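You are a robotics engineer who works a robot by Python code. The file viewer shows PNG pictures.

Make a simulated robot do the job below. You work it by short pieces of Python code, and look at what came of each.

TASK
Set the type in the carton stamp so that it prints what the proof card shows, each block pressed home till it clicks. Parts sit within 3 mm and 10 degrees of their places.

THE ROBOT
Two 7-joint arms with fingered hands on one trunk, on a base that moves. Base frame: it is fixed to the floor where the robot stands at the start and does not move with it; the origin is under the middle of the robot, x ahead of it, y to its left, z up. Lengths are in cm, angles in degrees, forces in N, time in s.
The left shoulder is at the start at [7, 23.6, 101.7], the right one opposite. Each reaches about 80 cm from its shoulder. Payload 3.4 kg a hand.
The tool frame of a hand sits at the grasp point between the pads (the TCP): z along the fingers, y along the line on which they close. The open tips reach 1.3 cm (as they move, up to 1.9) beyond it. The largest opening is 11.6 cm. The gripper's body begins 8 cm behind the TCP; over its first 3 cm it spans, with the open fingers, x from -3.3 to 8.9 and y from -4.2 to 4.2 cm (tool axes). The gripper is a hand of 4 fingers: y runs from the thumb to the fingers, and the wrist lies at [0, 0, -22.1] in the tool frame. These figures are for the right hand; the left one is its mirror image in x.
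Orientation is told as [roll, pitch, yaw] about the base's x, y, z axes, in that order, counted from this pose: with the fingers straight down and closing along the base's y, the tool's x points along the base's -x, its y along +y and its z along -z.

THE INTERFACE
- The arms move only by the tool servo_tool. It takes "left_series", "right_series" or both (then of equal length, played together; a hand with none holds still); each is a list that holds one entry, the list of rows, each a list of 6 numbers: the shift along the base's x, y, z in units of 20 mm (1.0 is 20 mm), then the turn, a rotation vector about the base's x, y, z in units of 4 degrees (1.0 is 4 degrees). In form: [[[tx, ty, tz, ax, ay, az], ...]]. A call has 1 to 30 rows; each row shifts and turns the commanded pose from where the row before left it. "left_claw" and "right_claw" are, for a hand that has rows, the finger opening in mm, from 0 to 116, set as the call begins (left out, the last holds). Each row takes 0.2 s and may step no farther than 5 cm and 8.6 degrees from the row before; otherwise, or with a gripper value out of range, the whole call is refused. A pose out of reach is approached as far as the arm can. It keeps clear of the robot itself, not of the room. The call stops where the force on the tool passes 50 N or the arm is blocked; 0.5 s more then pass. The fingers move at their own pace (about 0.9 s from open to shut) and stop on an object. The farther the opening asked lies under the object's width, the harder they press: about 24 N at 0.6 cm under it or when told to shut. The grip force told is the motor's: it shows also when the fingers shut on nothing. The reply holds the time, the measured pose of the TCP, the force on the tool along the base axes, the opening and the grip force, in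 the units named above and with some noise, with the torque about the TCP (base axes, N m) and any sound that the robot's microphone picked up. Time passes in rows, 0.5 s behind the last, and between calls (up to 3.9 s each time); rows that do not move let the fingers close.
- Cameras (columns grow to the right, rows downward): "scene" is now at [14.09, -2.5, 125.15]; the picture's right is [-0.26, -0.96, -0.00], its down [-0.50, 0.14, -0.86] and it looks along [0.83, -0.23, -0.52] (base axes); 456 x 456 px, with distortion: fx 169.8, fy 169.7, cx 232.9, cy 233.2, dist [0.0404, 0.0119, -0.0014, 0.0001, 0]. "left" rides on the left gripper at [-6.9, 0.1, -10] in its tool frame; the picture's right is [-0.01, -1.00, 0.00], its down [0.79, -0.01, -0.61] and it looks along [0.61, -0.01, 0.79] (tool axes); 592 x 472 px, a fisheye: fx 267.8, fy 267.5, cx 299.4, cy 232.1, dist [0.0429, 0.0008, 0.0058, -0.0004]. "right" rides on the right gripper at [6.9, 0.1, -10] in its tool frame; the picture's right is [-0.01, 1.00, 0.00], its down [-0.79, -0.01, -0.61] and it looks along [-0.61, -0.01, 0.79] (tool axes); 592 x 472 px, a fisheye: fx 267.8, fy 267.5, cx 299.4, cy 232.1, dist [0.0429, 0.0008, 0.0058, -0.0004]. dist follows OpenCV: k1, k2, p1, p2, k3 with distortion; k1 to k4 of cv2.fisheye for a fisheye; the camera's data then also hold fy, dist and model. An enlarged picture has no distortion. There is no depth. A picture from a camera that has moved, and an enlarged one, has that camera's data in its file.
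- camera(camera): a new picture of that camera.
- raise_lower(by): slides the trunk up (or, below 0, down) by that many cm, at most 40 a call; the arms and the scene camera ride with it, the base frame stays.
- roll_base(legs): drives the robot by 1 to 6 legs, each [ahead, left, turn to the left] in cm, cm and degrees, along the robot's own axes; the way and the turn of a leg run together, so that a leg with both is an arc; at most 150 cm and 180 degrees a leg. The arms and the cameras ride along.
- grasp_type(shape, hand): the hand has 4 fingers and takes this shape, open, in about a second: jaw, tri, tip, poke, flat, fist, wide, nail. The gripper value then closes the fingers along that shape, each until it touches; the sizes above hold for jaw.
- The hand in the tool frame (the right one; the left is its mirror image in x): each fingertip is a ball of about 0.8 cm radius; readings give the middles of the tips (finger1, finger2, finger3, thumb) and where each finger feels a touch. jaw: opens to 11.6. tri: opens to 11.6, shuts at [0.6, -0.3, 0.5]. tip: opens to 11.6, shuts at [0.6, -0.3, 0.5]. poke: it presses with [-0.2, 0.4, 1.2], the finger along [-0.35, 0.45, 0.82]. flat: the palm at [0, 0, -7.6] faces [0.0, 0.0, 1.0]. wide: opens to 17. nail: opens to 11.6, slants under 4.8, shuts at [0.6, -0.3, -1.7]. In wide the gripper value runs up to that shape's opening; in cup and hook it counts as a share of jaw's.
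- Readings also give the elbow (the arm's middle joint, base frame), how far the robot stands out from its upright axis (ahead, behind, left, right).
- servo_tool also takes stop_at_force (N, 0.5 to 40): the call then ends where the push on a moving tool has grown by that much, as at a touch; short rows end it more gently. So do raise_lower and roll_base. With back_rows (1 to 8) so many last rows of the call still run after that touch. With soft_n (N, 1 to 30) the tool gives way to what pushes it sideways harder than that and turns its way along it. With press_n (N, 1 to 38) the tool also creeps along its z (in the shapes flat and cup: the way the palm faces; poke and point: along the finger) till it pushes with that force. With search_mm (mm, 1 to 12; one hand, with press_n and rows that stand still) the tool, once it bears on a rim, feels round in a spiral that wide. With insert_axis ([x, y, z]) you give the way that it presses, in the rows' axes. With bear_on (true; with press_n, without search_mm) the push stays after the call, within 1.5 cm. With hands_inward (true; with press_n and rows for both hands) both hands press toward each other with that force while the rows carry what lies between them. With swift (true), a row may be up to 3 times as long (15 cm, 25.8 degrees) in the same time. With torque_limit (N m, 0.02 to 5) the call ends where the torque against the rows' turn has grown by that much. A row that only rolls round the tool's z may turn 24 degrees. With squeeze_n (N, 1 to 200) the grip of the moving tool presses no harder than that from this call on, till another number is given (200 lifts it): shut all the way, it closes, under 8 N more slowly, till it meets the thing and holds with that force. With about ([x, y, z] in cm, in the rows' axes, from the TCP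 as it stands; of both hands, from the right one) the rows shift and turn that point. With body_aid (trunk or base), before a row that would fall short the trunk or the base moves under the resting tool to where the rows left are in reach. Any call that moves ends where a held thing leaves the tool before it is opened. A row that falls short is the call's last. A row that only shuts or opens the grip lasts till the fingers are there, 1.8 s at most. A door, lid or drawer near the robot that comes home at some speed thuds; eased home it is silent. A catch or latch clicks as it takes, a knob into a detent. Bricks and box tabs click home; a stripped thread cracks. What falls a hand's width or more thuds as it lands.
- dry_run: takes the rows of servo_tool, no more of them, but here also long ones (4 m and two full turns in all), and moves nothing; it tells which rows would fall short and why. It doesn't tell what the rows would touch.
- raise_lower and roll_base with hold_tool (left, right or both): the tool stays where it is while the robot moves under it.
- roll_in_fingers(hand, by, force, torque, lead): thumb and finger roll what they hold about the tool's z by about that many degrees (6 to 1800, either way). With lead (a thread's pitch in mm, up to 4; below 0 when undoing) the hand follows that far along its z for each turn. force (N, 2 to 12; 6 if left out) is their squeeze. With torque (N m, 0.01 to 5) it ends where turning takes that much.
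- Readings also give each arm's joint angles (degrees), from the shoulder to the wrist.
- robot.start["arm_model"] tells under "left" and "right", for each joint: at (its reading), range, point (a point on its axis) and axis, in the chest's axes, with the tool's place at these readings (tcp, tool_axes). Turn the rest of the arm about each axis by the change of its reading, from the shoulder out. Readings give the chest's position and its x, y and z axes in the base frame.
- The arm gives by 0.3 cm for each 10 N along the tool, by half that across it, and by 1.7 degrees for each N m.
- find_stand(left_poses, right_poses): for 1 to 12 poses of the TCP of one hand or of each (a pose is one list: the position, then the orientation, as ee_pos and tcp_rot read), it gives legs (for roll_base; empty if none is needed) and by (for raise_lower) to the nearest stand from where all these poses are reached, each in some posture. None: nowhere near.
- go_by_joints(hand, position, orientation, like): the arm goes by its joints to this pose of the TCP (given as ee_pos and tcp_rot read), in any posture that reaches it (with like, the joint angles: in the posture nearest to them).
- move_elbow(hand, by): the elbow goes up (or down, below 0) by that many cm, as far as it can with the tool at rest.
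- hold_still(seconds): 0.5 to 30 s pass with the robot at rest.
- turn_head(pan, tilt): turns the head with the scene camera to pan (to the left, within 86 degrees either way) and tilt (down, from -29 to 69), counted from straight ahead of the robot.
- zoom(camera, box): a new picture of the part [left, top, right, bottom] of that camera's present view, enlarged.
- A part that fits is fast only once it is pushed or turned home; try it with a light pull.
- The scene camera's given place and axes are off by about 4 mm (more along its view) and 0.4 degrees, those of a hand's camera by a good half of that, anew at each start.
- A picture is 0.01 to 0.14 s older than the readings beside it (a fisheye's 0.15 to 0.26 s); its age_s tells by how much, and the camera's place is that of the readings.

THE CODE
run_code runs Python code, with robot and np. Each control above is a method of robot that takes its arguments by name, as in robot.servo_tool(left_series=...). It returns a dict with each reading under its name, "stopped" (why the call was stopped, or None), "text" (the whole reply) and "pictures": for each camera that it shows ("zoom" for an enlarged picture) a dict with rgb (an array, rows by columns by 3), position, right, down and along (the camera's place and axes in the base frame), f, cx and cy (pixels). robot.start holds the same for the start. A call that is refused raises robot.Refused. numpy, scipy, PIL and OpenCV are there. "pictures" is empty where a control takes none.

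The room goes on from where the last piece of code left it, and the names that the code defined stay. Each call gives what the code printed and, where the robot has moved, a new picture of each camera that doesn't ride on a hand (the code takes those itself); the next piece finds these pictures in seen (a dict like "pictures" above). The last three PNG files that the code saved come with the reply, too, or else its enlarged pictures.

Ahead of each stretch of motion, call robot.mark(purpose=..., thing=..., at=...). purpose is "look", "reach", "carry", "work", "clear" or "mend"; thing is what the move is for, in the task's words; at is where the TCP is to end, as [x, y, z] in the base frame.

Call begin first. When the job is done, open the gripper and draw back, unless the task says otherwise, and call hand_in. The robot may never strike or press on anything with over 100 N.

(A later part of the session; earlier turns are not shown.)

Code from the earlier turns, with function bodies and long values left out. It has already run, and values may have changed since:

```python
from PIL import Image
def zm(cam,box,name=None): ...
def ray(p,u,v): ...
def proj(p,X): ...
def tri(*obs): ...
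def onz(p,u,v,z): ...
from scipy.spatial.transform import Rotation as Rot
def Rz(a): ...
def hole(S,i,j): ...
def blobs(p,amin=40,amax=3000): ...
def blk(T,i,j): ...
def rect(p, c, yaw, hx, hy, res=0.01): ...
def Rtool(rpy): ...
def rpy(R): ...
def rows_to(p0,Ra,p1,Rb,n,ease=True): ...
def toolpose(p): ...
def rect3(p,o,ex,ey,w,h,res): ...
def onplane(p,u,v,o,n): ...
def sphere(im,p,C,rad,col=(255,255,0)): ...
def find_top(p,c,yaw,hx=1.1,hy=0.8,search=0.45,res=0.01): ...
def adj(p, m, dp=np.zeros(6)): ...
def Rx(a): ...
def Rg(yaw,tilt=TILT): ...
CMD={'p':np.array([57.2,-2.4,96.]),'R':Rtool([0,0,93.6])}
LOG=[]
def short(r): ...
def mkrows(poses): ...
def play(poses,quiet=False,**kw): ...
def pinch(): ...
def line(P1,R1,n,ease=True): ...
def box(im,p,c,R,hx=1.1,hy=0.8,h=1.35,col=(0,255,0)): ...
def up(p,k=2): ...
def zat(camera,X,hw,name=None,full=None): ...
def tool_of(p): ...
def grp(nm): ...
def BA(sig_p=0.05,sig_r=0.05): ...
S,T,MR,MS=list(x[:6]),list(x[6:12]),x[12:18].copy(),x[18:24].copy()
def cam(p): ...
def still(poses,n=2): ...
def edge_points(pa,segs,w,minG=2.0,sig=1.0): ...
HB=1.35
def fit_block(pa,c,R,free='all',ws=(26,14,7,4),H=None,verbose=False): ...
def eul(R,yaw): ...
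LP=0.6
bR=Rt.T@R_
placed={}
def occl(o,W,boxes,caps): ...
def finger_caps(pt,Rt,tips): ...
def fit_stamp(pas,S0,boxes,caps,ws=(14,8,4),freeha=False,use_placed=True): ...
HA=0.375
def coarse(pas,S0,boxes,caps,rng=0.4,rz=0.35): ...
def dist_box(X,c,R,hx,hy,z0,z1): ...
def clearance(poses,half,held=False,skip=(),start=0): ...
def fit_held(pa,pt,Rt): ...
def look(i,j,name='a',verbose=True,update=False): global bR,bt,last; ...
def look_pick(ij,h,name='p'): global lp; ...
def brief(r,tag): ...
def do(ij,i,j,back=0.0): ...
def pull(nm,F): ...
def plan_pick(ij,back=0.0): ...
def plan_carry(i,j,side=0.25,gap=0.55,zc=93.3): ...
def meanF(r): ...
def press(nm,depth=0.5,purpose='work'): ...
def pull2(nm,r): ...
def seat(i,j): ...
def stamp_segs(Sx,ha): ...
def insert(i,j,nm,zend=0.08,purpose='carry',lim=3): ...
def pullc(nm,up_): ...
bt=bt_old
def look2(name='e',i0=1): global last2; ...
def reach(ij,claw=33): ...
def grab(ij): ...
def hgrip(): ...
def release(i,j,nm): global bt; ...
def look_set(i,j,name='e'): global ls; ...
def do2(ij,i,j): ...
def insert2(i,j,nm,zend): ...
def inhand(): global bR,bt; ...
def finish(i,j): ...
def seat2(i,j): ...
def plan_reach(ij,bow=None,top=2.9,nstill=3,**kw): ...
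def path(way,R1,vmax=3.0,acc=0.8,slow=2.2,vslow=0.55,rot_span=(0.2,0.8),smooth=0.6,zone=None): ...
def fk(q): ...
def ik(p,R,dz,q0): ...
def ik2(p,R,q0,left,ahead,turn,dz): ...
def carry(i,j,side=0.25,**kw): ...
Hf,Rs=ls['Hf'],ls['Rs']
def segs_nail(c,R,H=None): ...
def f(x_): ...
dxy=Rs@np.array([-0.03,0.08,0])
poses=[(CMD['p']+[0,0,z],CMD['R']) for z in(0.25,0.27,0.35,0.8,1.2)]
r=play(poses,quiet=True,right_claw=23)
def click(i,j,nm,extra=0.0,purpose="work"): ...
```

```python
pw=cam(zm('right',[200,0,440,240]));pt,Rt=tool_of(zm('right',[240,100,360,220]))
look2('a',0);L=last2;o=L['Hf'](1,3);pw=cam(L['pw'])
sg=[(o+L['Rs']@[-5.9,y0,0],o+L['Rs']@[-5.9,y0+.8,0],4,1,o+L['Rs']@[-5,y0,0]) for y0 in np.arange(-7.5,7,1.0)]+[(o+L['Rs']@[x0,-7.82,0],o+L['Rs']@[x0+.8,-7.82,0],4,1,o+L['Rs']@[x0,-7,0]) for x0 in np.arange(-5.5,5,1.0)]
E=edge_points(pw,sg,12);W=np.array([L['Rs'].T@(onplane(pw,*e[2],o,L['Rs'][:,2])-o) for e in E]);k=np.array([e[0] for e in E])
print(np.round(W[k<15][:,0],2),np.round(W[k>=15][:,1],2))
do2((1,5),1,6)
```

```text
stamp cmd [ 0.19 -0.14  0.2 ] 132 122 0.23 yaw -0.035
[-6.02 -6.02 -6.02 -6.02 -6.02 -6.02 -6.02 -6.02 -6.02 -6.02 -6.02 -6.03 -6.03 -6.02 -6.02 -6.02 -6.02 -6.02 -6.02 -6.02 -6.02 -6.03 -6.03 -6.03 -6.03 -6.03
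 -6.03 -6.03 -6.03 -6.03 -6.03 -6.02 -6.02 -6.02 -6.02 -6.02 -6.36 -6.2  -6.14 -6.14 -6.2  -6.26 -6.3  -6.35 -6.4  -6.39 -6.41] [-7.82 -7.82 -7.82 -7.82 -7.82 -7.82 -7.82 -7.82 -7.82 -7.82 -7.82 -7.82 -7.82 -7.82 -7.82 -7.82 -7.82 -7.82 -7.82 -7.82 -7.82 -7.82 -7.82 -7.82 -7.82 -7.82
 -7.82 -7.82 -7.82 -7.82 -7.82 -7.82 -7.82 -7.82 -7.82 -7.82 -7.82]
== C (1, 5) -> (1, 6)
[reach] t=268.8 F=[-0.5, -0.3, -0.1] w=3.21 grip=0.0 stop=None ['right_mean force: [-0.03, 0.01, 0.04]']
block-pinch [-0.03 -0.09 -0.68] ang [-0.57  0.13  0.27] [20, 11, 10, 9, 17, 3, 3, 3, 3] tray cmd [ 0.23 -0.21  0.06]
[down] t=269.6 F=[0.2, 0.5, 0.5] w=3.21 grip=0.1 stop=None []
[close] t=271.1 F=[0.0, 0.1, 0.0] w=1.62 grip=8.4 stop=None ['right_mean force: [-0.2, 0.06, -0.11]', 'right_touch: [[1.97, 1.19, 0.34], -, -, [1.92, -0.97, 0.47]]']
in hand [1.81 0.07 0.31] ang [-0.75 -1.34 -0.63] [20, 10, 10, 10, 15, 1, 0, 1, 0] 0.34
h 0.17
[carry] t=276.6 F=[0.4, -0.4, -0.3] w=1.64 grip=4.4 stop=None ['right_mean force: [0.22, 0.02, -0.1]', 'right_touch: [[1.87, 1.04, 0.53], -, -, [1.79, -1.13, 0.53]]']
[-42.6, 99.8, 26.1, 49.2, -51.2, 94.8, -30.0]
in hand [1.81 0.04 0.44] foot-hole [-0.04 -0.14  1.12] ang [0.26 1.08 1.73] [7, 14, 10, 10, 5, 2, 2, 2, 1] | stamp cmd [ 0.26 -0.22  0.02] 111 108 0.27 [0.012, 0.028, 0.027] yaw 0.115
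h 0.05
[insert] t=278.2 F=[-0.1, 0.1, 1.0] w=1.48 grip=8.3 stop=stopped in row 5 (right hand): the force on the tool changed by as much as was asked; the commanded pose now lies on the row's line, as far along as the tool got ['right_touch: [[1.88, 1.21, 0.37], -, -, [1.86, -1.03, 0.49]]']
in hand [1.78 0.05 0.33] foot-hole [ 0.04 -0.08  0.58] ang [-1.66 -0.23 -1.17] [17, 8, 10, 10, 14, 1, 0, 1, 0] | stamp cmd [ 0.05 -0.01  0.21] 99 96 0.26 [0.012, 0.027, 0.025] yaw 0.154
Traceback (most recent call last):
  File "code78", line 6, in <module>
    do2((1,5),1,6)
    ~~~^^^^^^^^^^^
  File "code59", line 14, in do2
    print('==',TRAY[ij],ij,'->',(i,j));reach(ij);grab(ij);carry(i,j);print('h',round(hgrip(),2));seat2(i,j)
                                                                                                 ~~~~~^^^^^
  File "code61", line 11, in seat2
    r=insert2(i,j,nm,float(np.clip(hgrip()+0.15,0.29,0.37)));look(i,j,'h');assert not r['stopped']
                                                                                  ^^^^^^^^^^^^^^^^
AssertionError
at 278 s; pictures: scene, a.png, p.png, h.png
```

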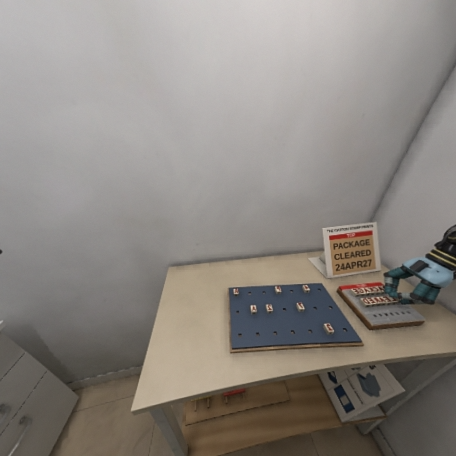

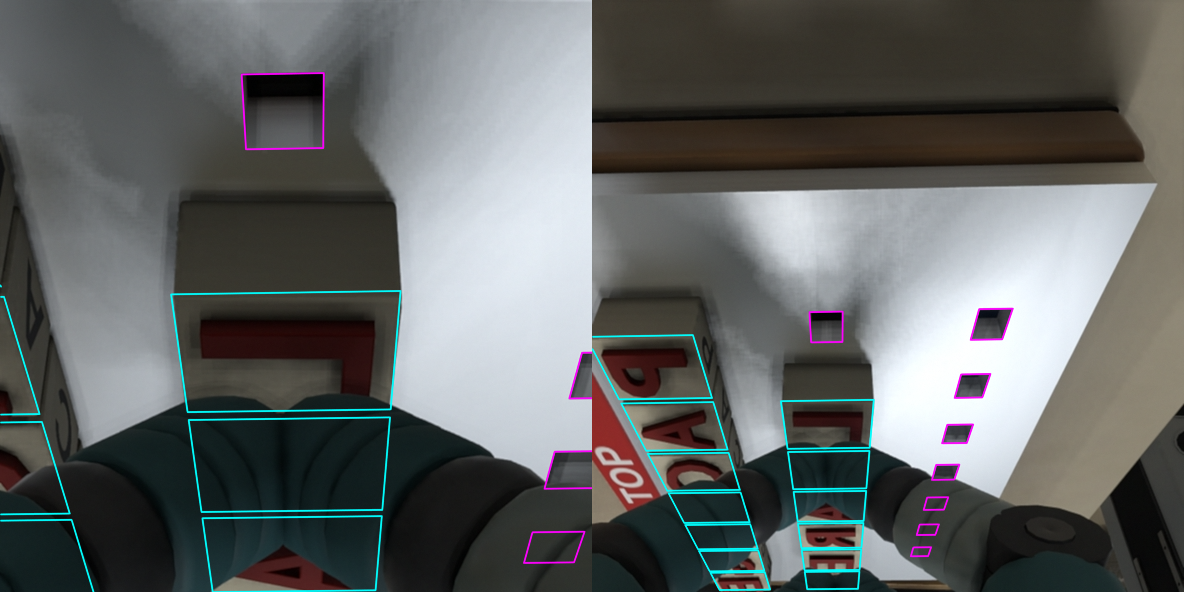

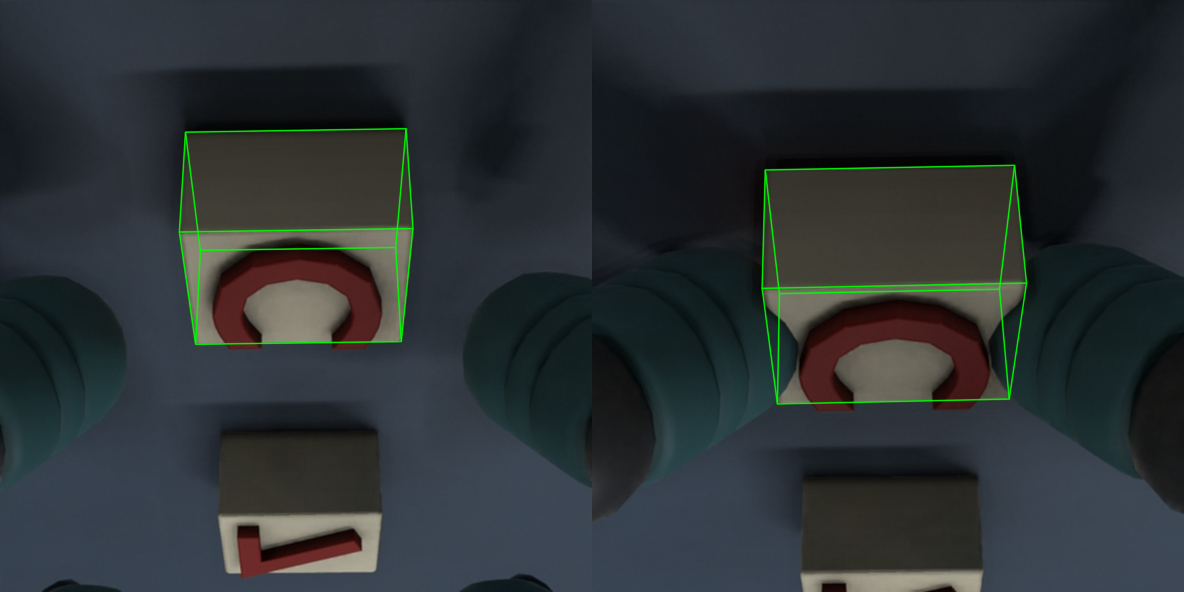

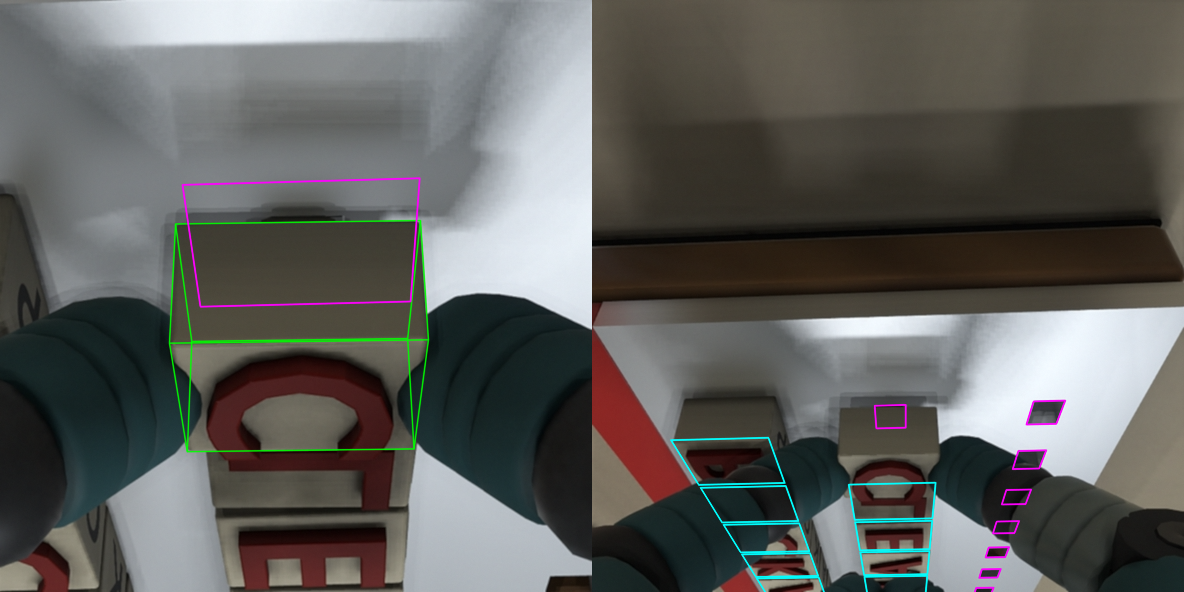

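```python
L=last2;o=L['Hf'](1,3);pw=cam(L['pw'])
pw2=cam(last['pw']);o2=last['Hf'](1,3)
sg=[(o2+last['Rs']@[6.0,y0,0],o2+last['Rs']@[6.0,y0+.8,0],4,1,o2+last['Rs']@[5,y0,0]) for y0 in np.arange(-7.5,-3,1.0)]
E=edge_points(pw2,sg,10);print(np.round([(last['Rs'].T@(onplane(pw2,*e[2],o2,last['Rs'][:,2])-o2))[0] for e in E],2))
_ss=stamp_segs
def stamp_segs(Sx,ha):
    sg=_ss(Sx,ha);R=Rz(Sx[3]);o=np.array(Sx[:3]);V=lambda *v:o+R@np.array(v,float)
    for y0 in np.arange(-7.6,7,1.0): sg.append((V(-6.02,y0,0),V(-6.02,y0+.8,0),4,1,V(-5,y0+.4,0)))
    for y0 in np.arange(-7.6,-5,1.0): sg.append((V(6.02,y0,0),V(6.02,y0+.8,0),4,1,V(5,y0+.4,0)))
    return sg
def widebox(i,j): return [200,0,440,240] if i==0 else ([170,10,430,270] if i==1 else [130,0,390,260])
def look(i,j,name='a',verbose=True,update=False):
    global last,bt,bR
    pf=zm('right',[240,100,360,220]);pw=zm('right',widebox(i,j));pt,Rt=tool_of(pf);pa=cam(pf)
    c_,R_,H_,inf=fit_held(pa,pt,Rt);bx=[(c_,R_,1.2,.9,-HB-LP,.3)];caps=finger_caps(pt,Rt,LOG[-1][1]['right_fingertips'])
    S1=coarse([cam(pw)],S,bx,caps)
    Hf,Rs,inf2=fit_stamp([cam(pw),pa],S1,bx,caps,ws=(10,6,4))
    e=Rs.T@(c_-R_[:,2]*HB-Hf(i,j));ang=Rot.from_matrix(Rs.T@R_).as_rotvec(degrees=True)
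    if verbose:print('in hand',Rt.T@(c_-pt),'foot-hole',e,'ang',ang,inf['per'],'| stamp cmd',CMD['p']-(pt-Hf(1,3))-np.array(S[:3]),inf2['n'],inf2['good'],inf2['rms'],inf2['sd'],'rot',inf2['q'][3:6])
    if update:bt=Rt.T@(c_-pt);bR=Rt.T@R_
    im=pa['rgb'].copy();box(im,pa,c_,R_);box(im,pa,Hf(i,j),Rs,1.1,.8,0,(255,0,255))
    q2=cam(pw);im2=q2['rgb'].copy()
    for a_ in range(3):
        for b_ in range(7):
            if (Hf(a_,b_)-q2['position'])@q2['along']<2.5:continue
            if (a_,b_) in placed: box(im2,q2,Hf(a_,b_)+[0,0,HB],Rs,1.1,.8,0,(0,255,255))
            else: box(im2,q2,Hf(a_,b_),Rs,HA,HA,0,(255,0,255))
    Image.fromarray(np.hstack([im,im2])).save(name+'.png')
    last=dict(c=c_,R=R_,Hf=Hf,Rs=Rs,pt=pt,Rt=Rt,e=e,ang=ang,pf=pf,pw=pw,inf=inf,inf2=inf2);return last
bt=np.array([1.78,0.05,0.33]);look(1,6,'h',update=True);L=last
print('peg',L['Rs'].T@(L['c']-L['R'][:,2]*(HB+LP)-L['Hf'](1,6)))
p=cam(zm('right',[270,125,330,185]));q=up(p,1.6);im=np.clip(q['rgb']*1.4,0,255).astype(np.uint8);box(im,q,L['Hf'](1,6),L['Rs'],HA,HA,0,(255,0,255));Image.fromarray(im).save('b.png')
```

```text
[5.99 5.99 5.99 5.99 5.99 6.   6.   6.   6.   6.   6.   6.01 6.01 6.01 6.01 6.01 6.01 6.01 6.01]
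in hand [1.78 0.05 0.33] foot-hole [ 0.06 -0.1   0.6 ] ang [-1.74 -0.21 -1.23] [18, 7, 10, 10, 13, 1, 0, 1, 0] | stamp cmd [0.04 0.   0.2 ] 154 150 0.22 [0.006, 0.007, 0.011] rot [0.087, -0.125, 0.218]
peg [ 0.06 -0.11 -0.  ]
at 278 s; pictures: h.png, b.png
```

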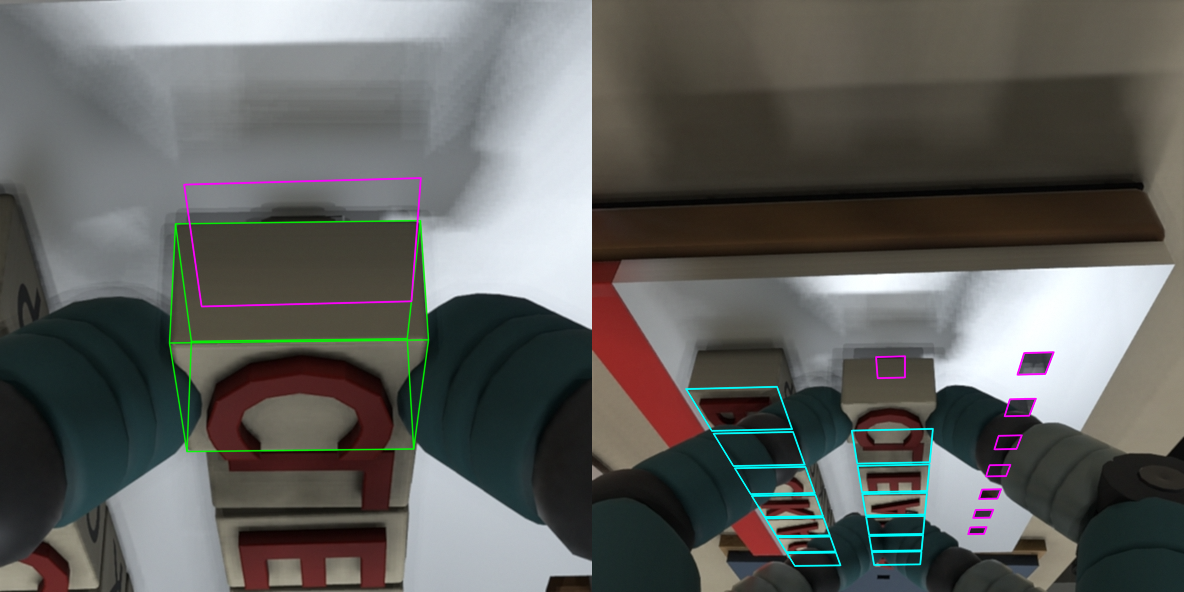

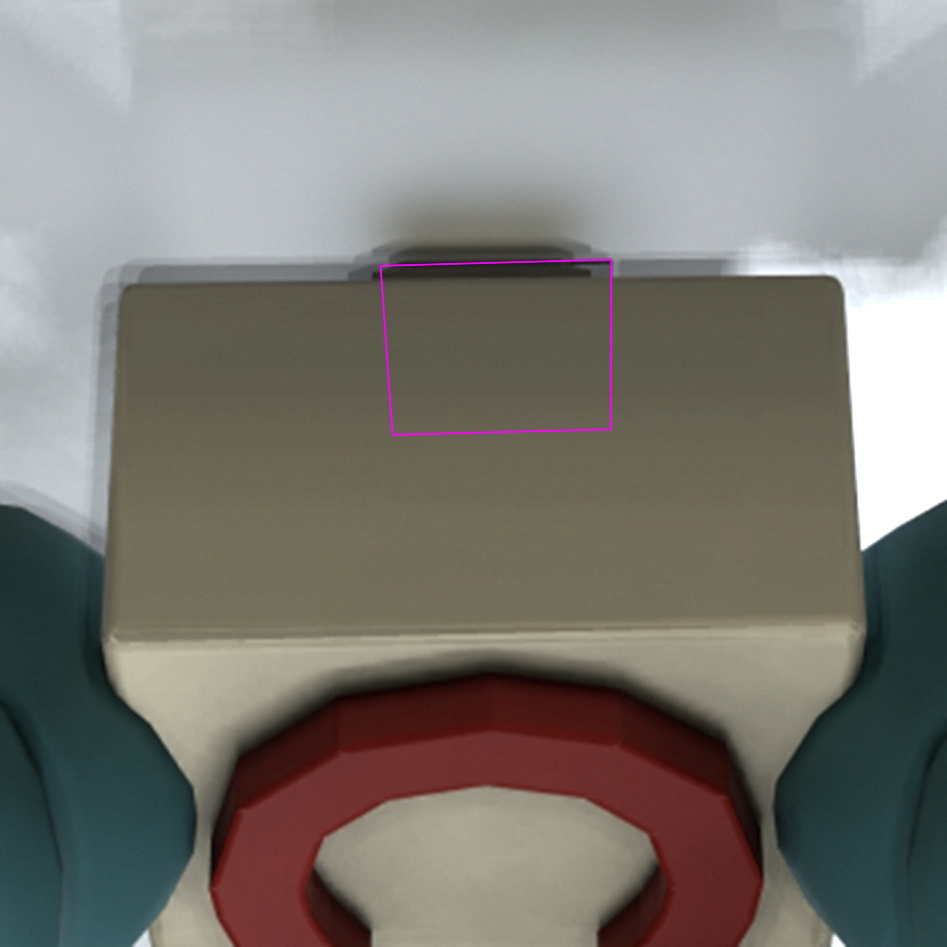

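```python
CMD['p']=CMD['p']+np.array([0.19,-0.17,-0.11])
dxy=L['Rs']@np.array([-0.06,0.12,0])
poses=[(CMD['p']+dxy*k+[0,0,z],CMD['R']) for k,z in((0.2,0.17),(1,0.18),(1,0.05),(1,-0.15),(1,-0.25))]
robot.mark(purpose="mend",thing="type block C",at=poses[-1][0].tolist())
r=play(poses,quiet=True,stop_at_force=4);brief(r,'insert');look(1,6,'h');
```

```text
[insert] t=279.9 F=[-0.2, 0.1, -0.1] w=1.57 grip=2.3 stop=None ['right_touch: [[1.85, 1.19, 0.52], -, -, [1.9, -1.02, 0.53]]']
in hand [1.79 0.05 0.38] foot-hole [0.02 0.02 0.32] ang [-1.42  0.5  -0.98] [20, 9, 9, 10, 14, 2, 0, 1, 1] | stamp cmd [ 0.2  -0.15  0.08] 144 141 0.26 [0.007, 0.007, 0.011] rot [0.079, -0.04, 0.113]
at 280 s; pictures: scene, h.png
```

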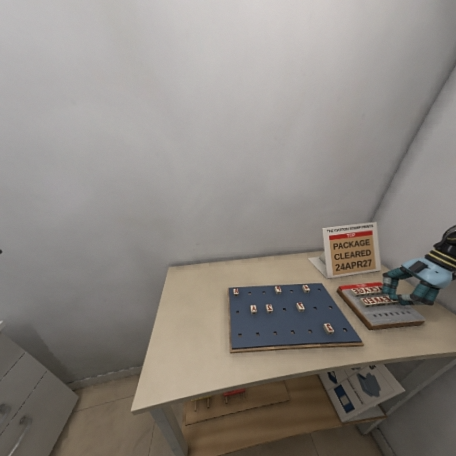

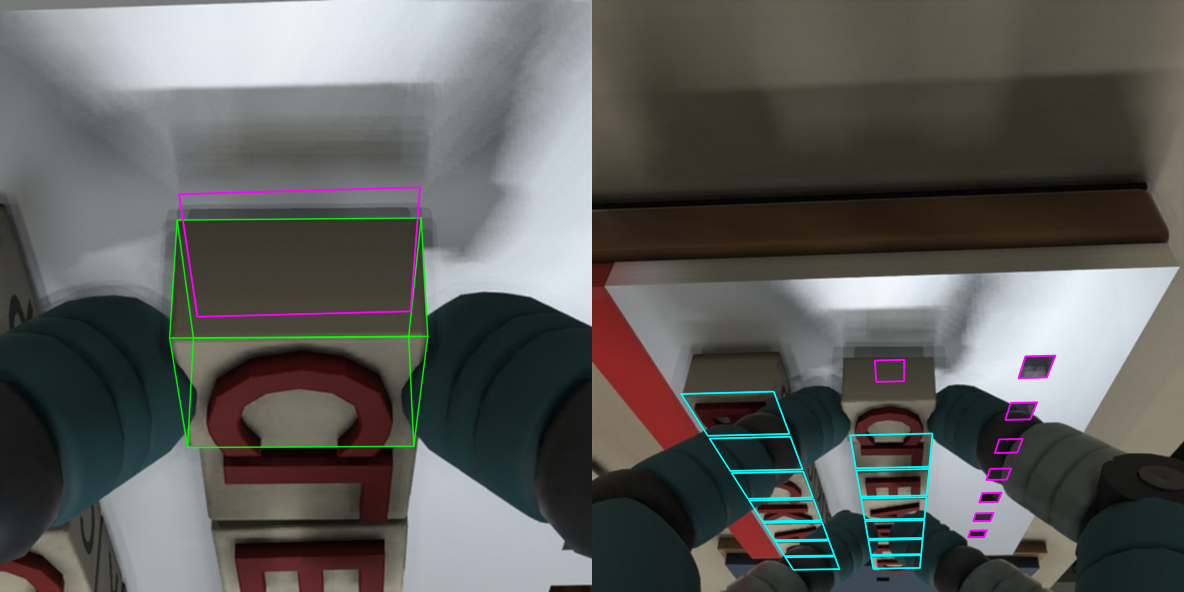

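```python
def look_set(i,j,name='e'):
    global ls
    pf=zm('right',[240,70,360,190]);pw=zm('right',widebox(i,j));pt,Rt=tool_of(pf);pa=cam(pf)
    caps=finger_caps(pt,Rt,LOG[-1][1]['right_fingertips']);had=placed.pop((i,j),None)
    bx=[(hole(S,i,j),Rz(S[3]),1.35,1.05,0,HB+.6)]
    S1=coarse([cam(pw)],S,bx,caps);Hf,Rs,inf2=fit_stamp([cam(pw),pa],S1,bx,caps,ws=(10,6,4));best=None
    if had:placed[(i,j)]=had
    for dz in(0.05,0.2,0.35):
        try:o=fit_block(pa,Hf(i,j)+[0,0,HB+dz],Rs,ws=(10,6,4))
        except Exception:continue
        per=o[3]['per'];sc=2*per[0]+per[1]+per[2]+per[3]+0.3*per[4]+sum(per[5:])
        if best is None or sc>best[0]+2:best=(sc,o)
    c_,R_,H_,inf=best[1];e=Rs.T@(c_-R_[:,2]*HB-Hf(i,j));ang=Rot.from_matrix(Rs.T@R_).as_rotvec(degrees=True)
    over=Rs.T@(pt+Rt@[1.9,-0.07,0.42]-Hf(i,j))-[0,0,HB]
    print('resting foot-hole',e,'ang',ang,inf['per'],'| tips over top',over,inf2['good'],inf2['rms'],'yaw',inf2['q'][3])
    im=pa['rgb'].copy();box(im,pa,c_,R_);box(im,pa,Hf(i,j),Rs,1.1,.8,0,(255,0,255))
    Image.fromarray(np.hstack([im,pw['rgb']])).save(name+'.png');ls=dict(e=e,ang=ang,Hf=Hf,Rs=Rs,pt=pt,Rt=Rt,over=over,inf=inf)
    assert np.abs(over-[0,0,1.76]).max()<0.25,'over';return ls
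def insert2(i,j,nm,zend):
    L=last;peg=L['c']-L['R'][:,2]*(HB+LP*0.8);e=peg-L['Hf'](i,j);dxy=-e*[1,1,0]+L['Rs']@[-0.025,0.025,0];h=L['e'][2]
    a=np.sign(L['ang'])*np.maximum(np.abs(L['ang'])-0.7,0)*(np.abs(L['ang'])>2.0);rv=-L['Rs']@a;arm=peg-L['pt']
    zs=[h-0.08,max(0.8,h*0.5+0.35),0.66,zend+0.1,zend];zs[0]=max(zs[0],zs[1]);poses=[]
    for k,z in zip([.8,1,1,1,1],zs):
        Q=Rot.from_rotvec(rv*k,degrees=True).as_matrix();poses.append((CMD['p']+arm-Q@arm+dxy*k+[0,0,z-h],Q@CMD['R']))
    robot.mark(purpose="carry",thing="type block "+nm,at=poses[-1][0].tolist())
    r=play(poses,quiet=True,stop_at_force=3);brief(r,'insert');return r
finish(1,6)
SOFF=np.array([0.21,-0.16,0.1]);TOFF=np.array([0.22,-0.18,0.02])
do2((1,4),2,0)
```

```text
[release] t=282.1 F=[-0.9, -0.4, 0.0] w=2.15 grip=0.1 stop=None []
resting foot-hole [-0.02 -0.04 -0.05] ang [-6.74 -0.68 -0.65] [20, 10, 5, 9, 0, 3, 3, 0, 1] | tips over top [-0.02  0.05  1.7 ] 166 0.21 yaw 0.082
Traceback (most recent call last):
  File "code81", line 27, in <module>
    finish(1,6)
    ~~~~~~^^^^^
  File "code61", line 5, in finish
    look_set(i,j);assert ls['e'][2]<0.2 and np.abs(ls['ang']).max()<4,'not down'
                         ^^^^^^^^^^^^^^^^^^^^^^^^^^^^^^^^^^^^^^^^^^^^
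AssertionError: not down
at 282 s; pictures: scene, e.png
```

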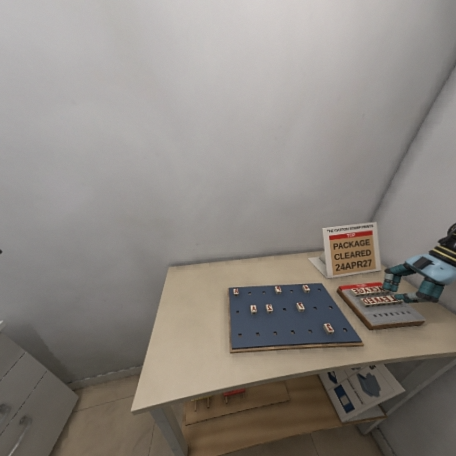

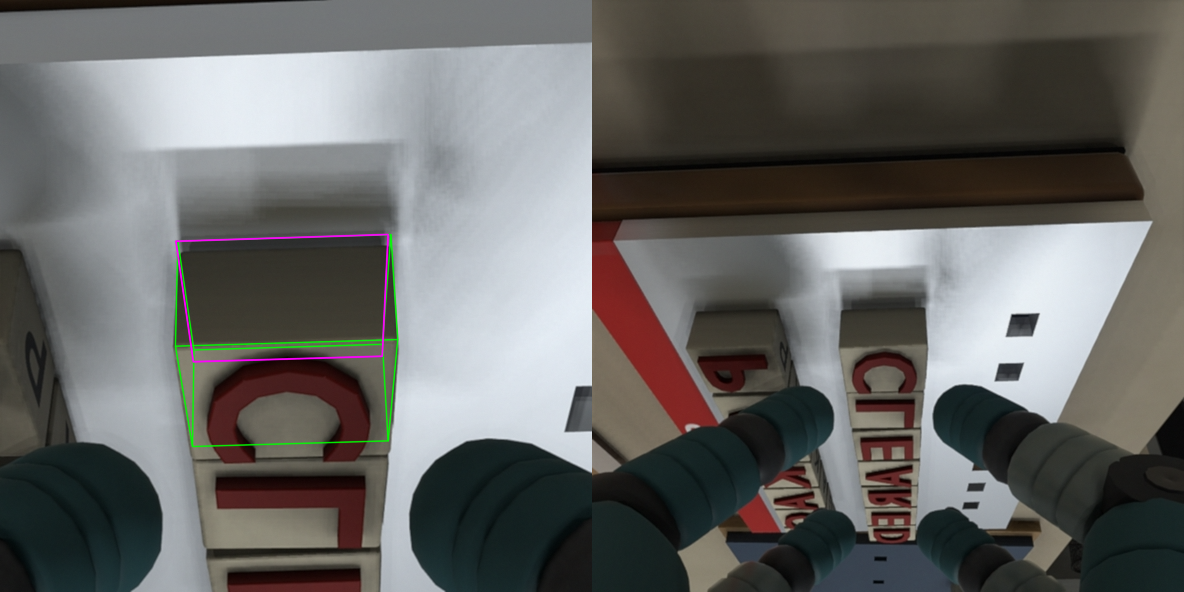

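```python
def look_set(i,j,name='e'):
    global ls
    pf=zm('right',[240,70,360,190]);pw=zm('right',widebox(i,j));pt,Rt=tool_of(pf);pa=cam(pf)
    caps=finger_caps(pt,Rt,LOG[-1][1]['right_fingertips']);had=placed.pop((i,j),None)
    bx=[(hole(S,i,j),Rz(S[3]),1.35,1.05,0,HB+.6)]
    S1=coarse([cam(pw)],S,bx,caps);Hf,Rs,inf2=fit_stamp([cam(pw),pa],S1,bx,caps,ws=(10,6,4));best=None
    if had:placed[(i,j)]=had
    for dz,ws in((0.1,(5,4,3)),(0.15,(5,4,3)),(0.03,(5,4,3)),(0.1,(9,5,3)),(0.3,(9,5,3))):
        try:o=fit_block(pa,Hf(i,j)+Rs@[-0.02,0.05,HB+dz],Rs,ws=ws)
        except Exception:continue
        per=o[3]['per'];sc=2*per[0]+per[1]+per[2]+per[3]+0.5*per[4]+sum(per[5:])-3*max(abs(Rot.from_matrix(Rs.T@o[1]).as_rotvec(degrees=True)[0]+.6)-1.5,0)
        if best is None or sc>best[0]+1:best=(sc,o)
    c_,R_,H_,inf=best[1];e=Rs.T@(c_-R_[:,2]*HB-Hf(i,j));ang=Rot.from_matrix(Rs.T@R_).as_rotvec(degrees=True)
    over=Rs.T@(pt+Rt@[1.9,-0.07,0.42]-Hf(i,j))-[0,0,HB]
    print('resting foot-hole',e,'ang',ang,inf['per'],'| tips over top',over,inf2['good'],inf2['rms'],'yaw',inf2['q'][3])
    im=pa['rgb'].copy();box(im,pa,c_,R_);box(im,pa,Hf(i,j),Rs,1.1,.8,0,(255,0,255))
    Image.fromarray(np.hstack([im,pw['rgb']])).save(name+'.png');ls=dict(e=e,ang=ang,Hf=Hf,Rs=Rs,pt=pt,Rt=Rt,over=over,inf=inf)
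    assert np.abs(over-[0,0,1.76]).max()<0.25,'over';return ls
def fit_held(pa,pt,Rt):
    best=None
    for dv,ws in(((0,0,0),(5,4,3)),((0,-.02,.07),(5,4,3)),((0,-.03,.12),(5,4,3)),((0,0,.05),(10,6,3)),((0,0,0),(20,10,5,3))):
        try:o=fit_block(pa,pt+Rt@(bt+dv),Rt@bR,ws=ws)
        except Exception as ex:continue
        per=o[3]['per'];dev=np.abs(Rot.from_matrix((Rt@bR).T@o[1]).as_rotvec(degrees=True))
        sc=1.5*per[0]+per[1]+per[2]+per[3]+0.5*per[4]+sum(per[5:])-2*np.maximum(dev-1.2,0).sum()
        if best is None or sc>best[0]:best=(sc,o)
    return best[1]
look_set(1,6);assert ls['e'][2]<0.2 and np.abs(ls['ang']).max()<4
r=click(1,6,'C');assert 'snap' in r['text'] and 'pop' not in r['text'] and not r['stopped'];placed[(1,6)]='C'
SOFF=np.array([0.21,-0.16,0.1]);TOFF=np.array([0.22,-0.18,0.02])
do2((1,4),2,0)
```

```text
resting foot-hole [-0.04  0.03  0.11] ang [-0.71  0.34  0.41] [10, 10, 10, 10, 17, 0, 0, 0, 0] | tips over top [-0.02  0.05  1.7 ] 166 0.22 yaw 0.084
shut at 283.6 1.1
[click] t=285.5 F=[0.6, 0.5, 0.0] w=0.02 grip=12.3 stop=None ['heard: snap']
== 7 (1, 4) -> (2, 0)
[reach] t=290.6 F=[-0.8, 0.8, 1.3] w=3.17 grip=0.1 stop=None ['right_mean force: [0.01, 0.02, 0.13]']
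block-pinch [-0.01  0.11 -0.73] ang [-0.74  0.15  0.11] [20, 11, 10, 9, 23, 3, 3, 3, 3] tray cmd [ 0.21 -0.07  0.04]
[down] t=291.5 F=[-0.5, -0.1, -0.8] w=3.17 grip=0.2 stop=None []
[close] t=292.9 F=[-0.5, -0.7, 0.7] w=1.75 grip=12.6 stop=None ['right_mean force: [0.07, -0.2, 0.3]', 'right_touch: [[1.9, 1.1, 0.42], -, -, [1.91, -1.13, 0.38]]']
in hand [1.81 0.04 0.21] ang [-0.6  -1.95 -0.67] [20, 12, 10, 10, 24, 1, 0, 1, 1] 0.34
h 0.26
[carry] t=297.2 F=[-0.4, 0.3, -0.3] w=1.66 grip=7.4 stop=None ['right_mean force: [0.27, -0.03, -0.14]', 'right_touch: [[1.91, 1.09, 0.43], -, -, [1.9, -1.03, 0.44]]']
[-30.1, 69.5, 46.2, 91.7, -81.6, 105.6, 0.6]
in hand [1.8  0.01 0.28] foot-hole [-0.01  0.    0.96] ang [-0.03 -0.82 -0.48] [13, 11, 10, 10, 23, 2, 1, 2, 1] | stamp cmd [ 0.25 -0.12  0.24] 123 121 0.28 [0.003, 0.007, 0.037] rot [-0.006, 0.013, -0.116]
h 0.2
[insert] t=298.8 F=[-0.7, 0.4, 1.0] w=1.54 grip=3.5 stop=None ['right_touch: [[1.94, 1.11, 0.49], -, -, [1.96, -1.12, 0.49]]']
in hand [1.8  0.   0.29] foot-hole [-0.03 -0.03  0.47] ang [ 1.53 -0.05  0.11] [15, 12, 10, 9, 23, 2, 2, 2, 0] | stamp cmd [ 0.23 -0.03  0.11] 125 122 0.29 [0.003, 0.007, 0.027] rot [0.055, -0.061, -0.017]
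[release] t=300.8 F=[-0.4, -0.1, -0.1] w=2.26 grip=0.1 stop=None []
resting foot-hole [-0.03  0.04  0.09] ang [-0.76  0.01 -0.12] [20, 13, 10, 10, 0, 0, 0, 0, 0] | tips over top [-0.05  0.04  1.56] 134 0.27 yaw 0.026
shut at 302.5 1.01
[click] t=304.4 F=[0.9, 0.4, 0.2] w=0.01 grip=11.3 stop=None ['heard: snap']
at 304 s; pictures: scene, p.png, h.png, e.png
```

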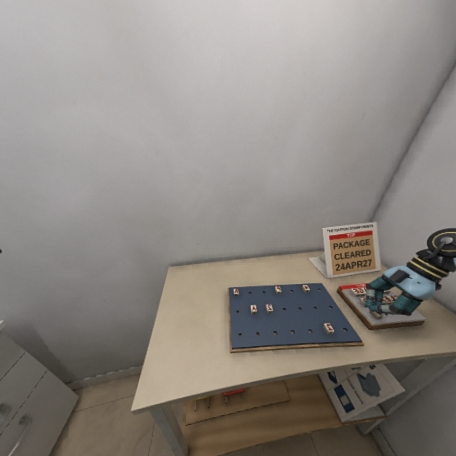

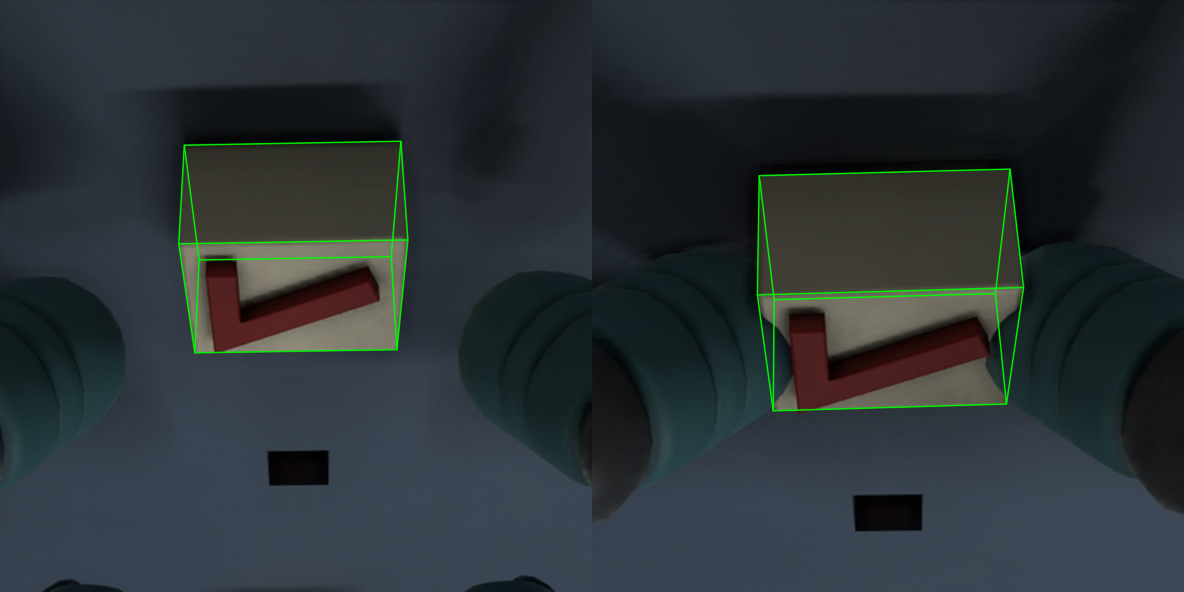

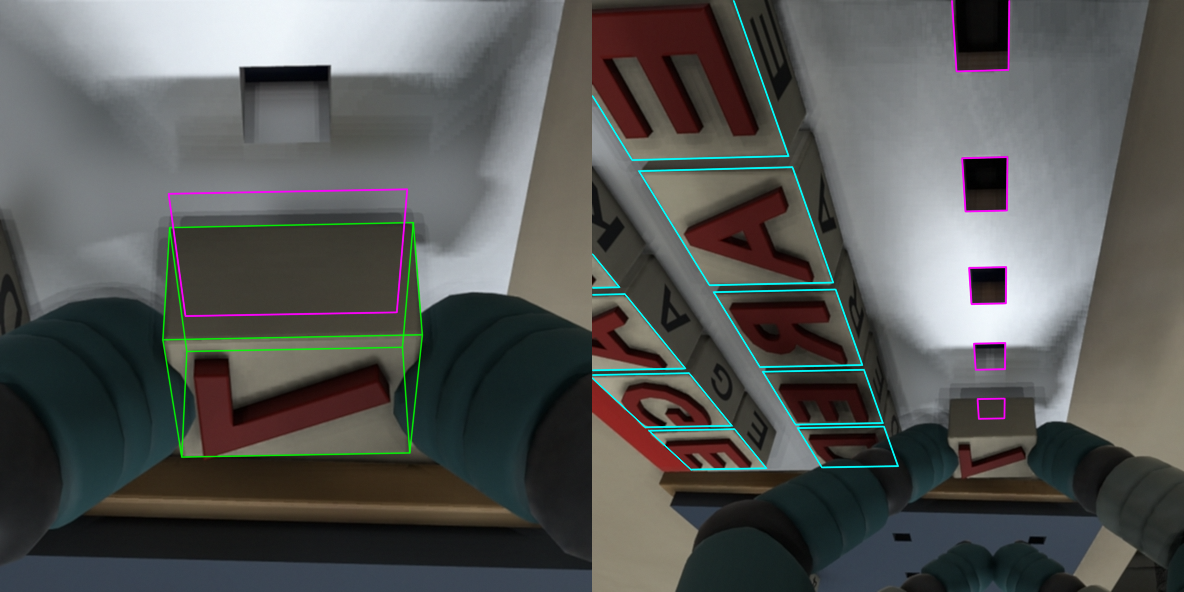

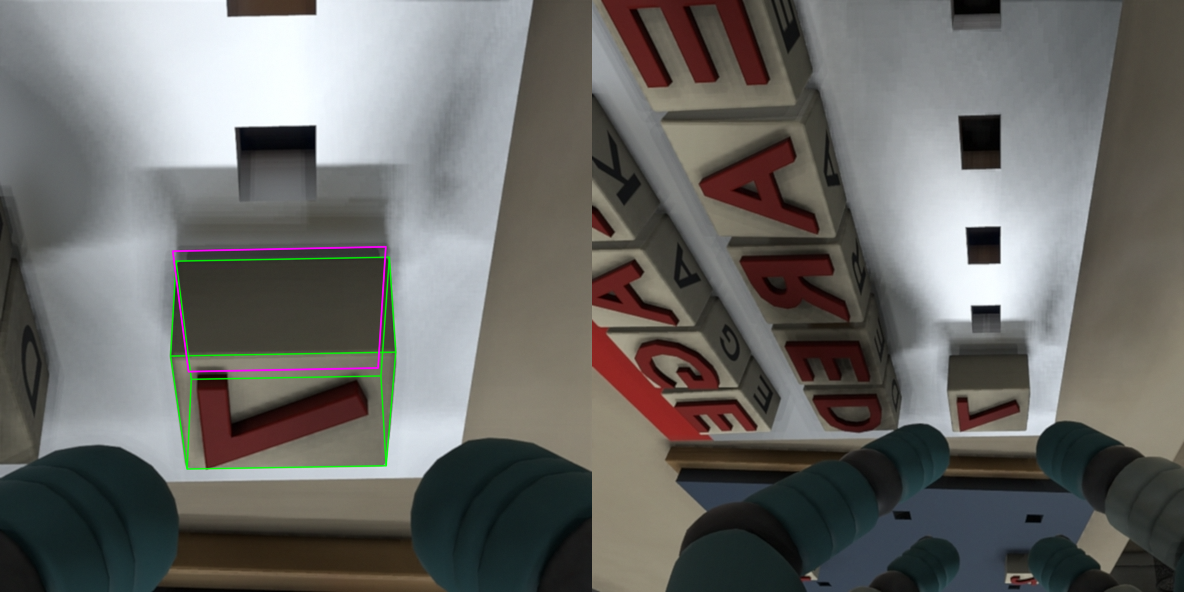

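```python
def release(i,j,nm):
    L=last;ex=L['Rs'][:,0];ez=np.array([0,0,1.])
    goal=L['Hf'](i,j)+[0,0,HB+1.86]-(L['pt']+L['Rt']@[1.9,-0.07,0.42]);goal[2]+=0.05;hz=goal*[1,1,0]
    offs=[-0.08*ex,-0.09*ex+0.01*ez,-0.08*ex+0.25*ez,0.5*hz+0.9*ez,hz+(goal[2]-0.15)*ez,goal]
    poses=[(CMD['p']+o,CMD['R']) for o in offs]
    robot.mark(purpose="clear",thing="type block "+nm,at=poses[-1][0].tolist())
    r=play(poses,quiet=True,right_claw=23);brief(r,'release');return r
SOFF=np.array([0.23,-0.12,0.15]);TOFF=np.array([0.22,-0.12,0.02])
do2((1,2),2,1)
do2((0,0),2,2)
```

```text
== 2 (1, 2) -> (2, 1)
[reach] t=308.6 F=[-0.6, 0.4, -0.5] w=3.29 grip=0.0 stop=None ['right_mean force: [-0.26, -0.58, -0.22]']
block-pinch [ 0.08  0.01 -0.68] ang [-0.62  0.14  0.26] [20, 13, 10, 9, 24, 3, 3, 3, 3] tray cmd [ 0.3  -0.11  0.09]
[down] t=309.6 F=[-0.5, 0.4, -0.2] w=3.29 grip=0.2 stop=None []
[close] t=311.0 F=[0.3, 0.3, 0.1] w=1.68 grip=10.0 stop=None ['right_mean force: [-0.15, -0.07, -0.16]', 'right_touch: [[1.96, 1.15, 0.45], -, -, [1.79, -1.03, 0.36]]']
in hand [ 1.99 -0.02  0.26] ang [-0.25 -1.07 -0.16] [20, 13, 10, 10, 21, 2, 0, 2, 0] 0.29
h 0.14
[carry] t=316.1 F=[0.4, -0.3, 0.7] w=1.67 grip=7.1 stop=None ['right_mean force: [0.13, -0.07, -0.11]', 'right_touch: [[1.86, 1.08, 0.37], -, -, [1.79, -1.07, 0.42]]']
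[-31.9, 71.3, 47.8, 87.5, -80.9, 105.8, -2.9]
in hand [ 1.99 -0.05  0.29] foot-hole [ 0.06 -0.35  1.14] ang [ 0.2  -0.58 -0.35] [19, 12, 10, 10, 17, 2, 0, 2, 0] | stamp cmd [ 0.19 -0.02  0.15] 134 133 0.29 [0.002, 0.007, 0.027] rot [0.019, -0.093, -0.052]
h 0.11
[insert] t=317.7 F=[0.9, 0.0, 0.6] w=1.65 grip=7.2 stop=None ['right_touch: [[1.78, 1.08, 0.38], -, -, [1.74, -1.11, 0.35]]']
in hand [ 1.98 -0.05  0.25] foot-hole [-0.05  0.05  0.29] ang [-0.34 -0.49  0.48] [20, 12, 10, 10, 19, 3, 0, 2, 0] | stamp cmd [ 0.22 -0.06  0.21] 123 122 0.31 [0.003, 0.008, 0.057] rot [0.037, -0.119, -0.341]
[release] t=319.9 F=[0.4, 0.0, -1.2] w=2.29 grip=0.0 stop=None []
resting foot-hole [-0.02  0.06  0.09] ang [-0.78  0.16  1.1 ] [20, 13, 10, 10, 21, 0, 0, 0, 0] | tips over top [0.07 0.   1.91] 140 0.29 yaw 0.075
shut at 321.6 1.22
[click] t=323.5 F=[0.7, 0.1, 0.0] w=0.0 grip=11.9 stop=None ['heard: snap']
== R (0, 0) -> (2, 2)
[reach] t=328.5 F=[-0.6, -0.2, 0.1] w=3.42 grip=0.1 stop=None ['right_mean force: [0.04, 0.09, -0.14]']
block-pinch [-0.02  0.   -0.68] ang [-0.44  0.17  0.21] [20, 13, 10, 10, 24, 3, 3, 3, 3] tray cmd [ 0.2  -0.12  0.09]
[down] t=329.6 F=[-0.3, 0.4, -0.8] w=3.42 grip=0.1 stop=None []
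[close] t=331.3 F=[0.6, -0.9, -0.3] w=1.65 grip=11.0 stop=None ['right_mean force: [0.07, 0.01, 0.0]', 'right_touch: [[1.92, 1.09, 0.4], -, -, [1.76, -1.02, 0.45]]']
in hand [ 1.88 -0.02  0.28] ang [-0.23 -0.56  0.34] [20, 14, 10, 10, 0, 1, 0, 1, 0] 0.27
h 0.17
[carry] t=336.6 F=[-0.1, 0.2, -0.3] w=1.66 grip=6.1 stop=None ['right_mean force: [-0.2, -0.24, 0.01]', 'right_touch: [[1.92, 1.14, 0.36], -, -, [1.76, -1.13, 0.37]]']
[-29.2, 72.0, 45.8, 82.9, -82.0, 107.0, -6.3]
in hand [ 1.88 -0.04  0.33] foot-hole [-0.02 -0.22  1.18] ang [ 0.15 -0.03  0.18] [17, 12, 10, 9, 18, 2, 0, 2, 1] | stamp cmd [ 0.24 -0.14  0.07] 136 129 0.27 [0.003, 0.007, 0.024] rot [-0.096, 0.005, 0.04]
h 0.13
[insert] t=338.0 F=[-0.5, 0.9, 0.7] w=1.66 grip=6.4 stop=None ['right_touch: [[1.83, 1.06, 0.35], -, -, [1.83, -1.1, 0.4]]']
in hand [ 1.88 -0.04  0.32] foot-hole [-0.01 -0.01  0.33] ang [3.08 0.3  0.37] [20, 12, 9, 10, 21, 2, 0, 2, 0] | stamp cmd [ 0.21 -0.04  0.05] 140 128 0.27 [0.003, 0.006, 0.021] rot [0.002, -0.084, 0.013]
[release] t=340.1 F=[0.3, 0.1, -0.1] w=2.41 grip=0.1 stop=None []
resting foot-hole [-0.02  0.05  0.1 ] ang [-0.81 -0.59 -2.53] [20, 13, 10, 10, 22, 0, 0, 0, 0] | tips over top [-0.02  0.06  1.8 ] 138 0.29 yaw 0.004
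shut at 342.0 1.07
[click] t=343.9 F=[0.2, 0.0, 0.5] w=0.0 grip=12.5 stop=None ['heard: snap']
at 344 s; pictures: scene, p.png, h.png, e.png
```

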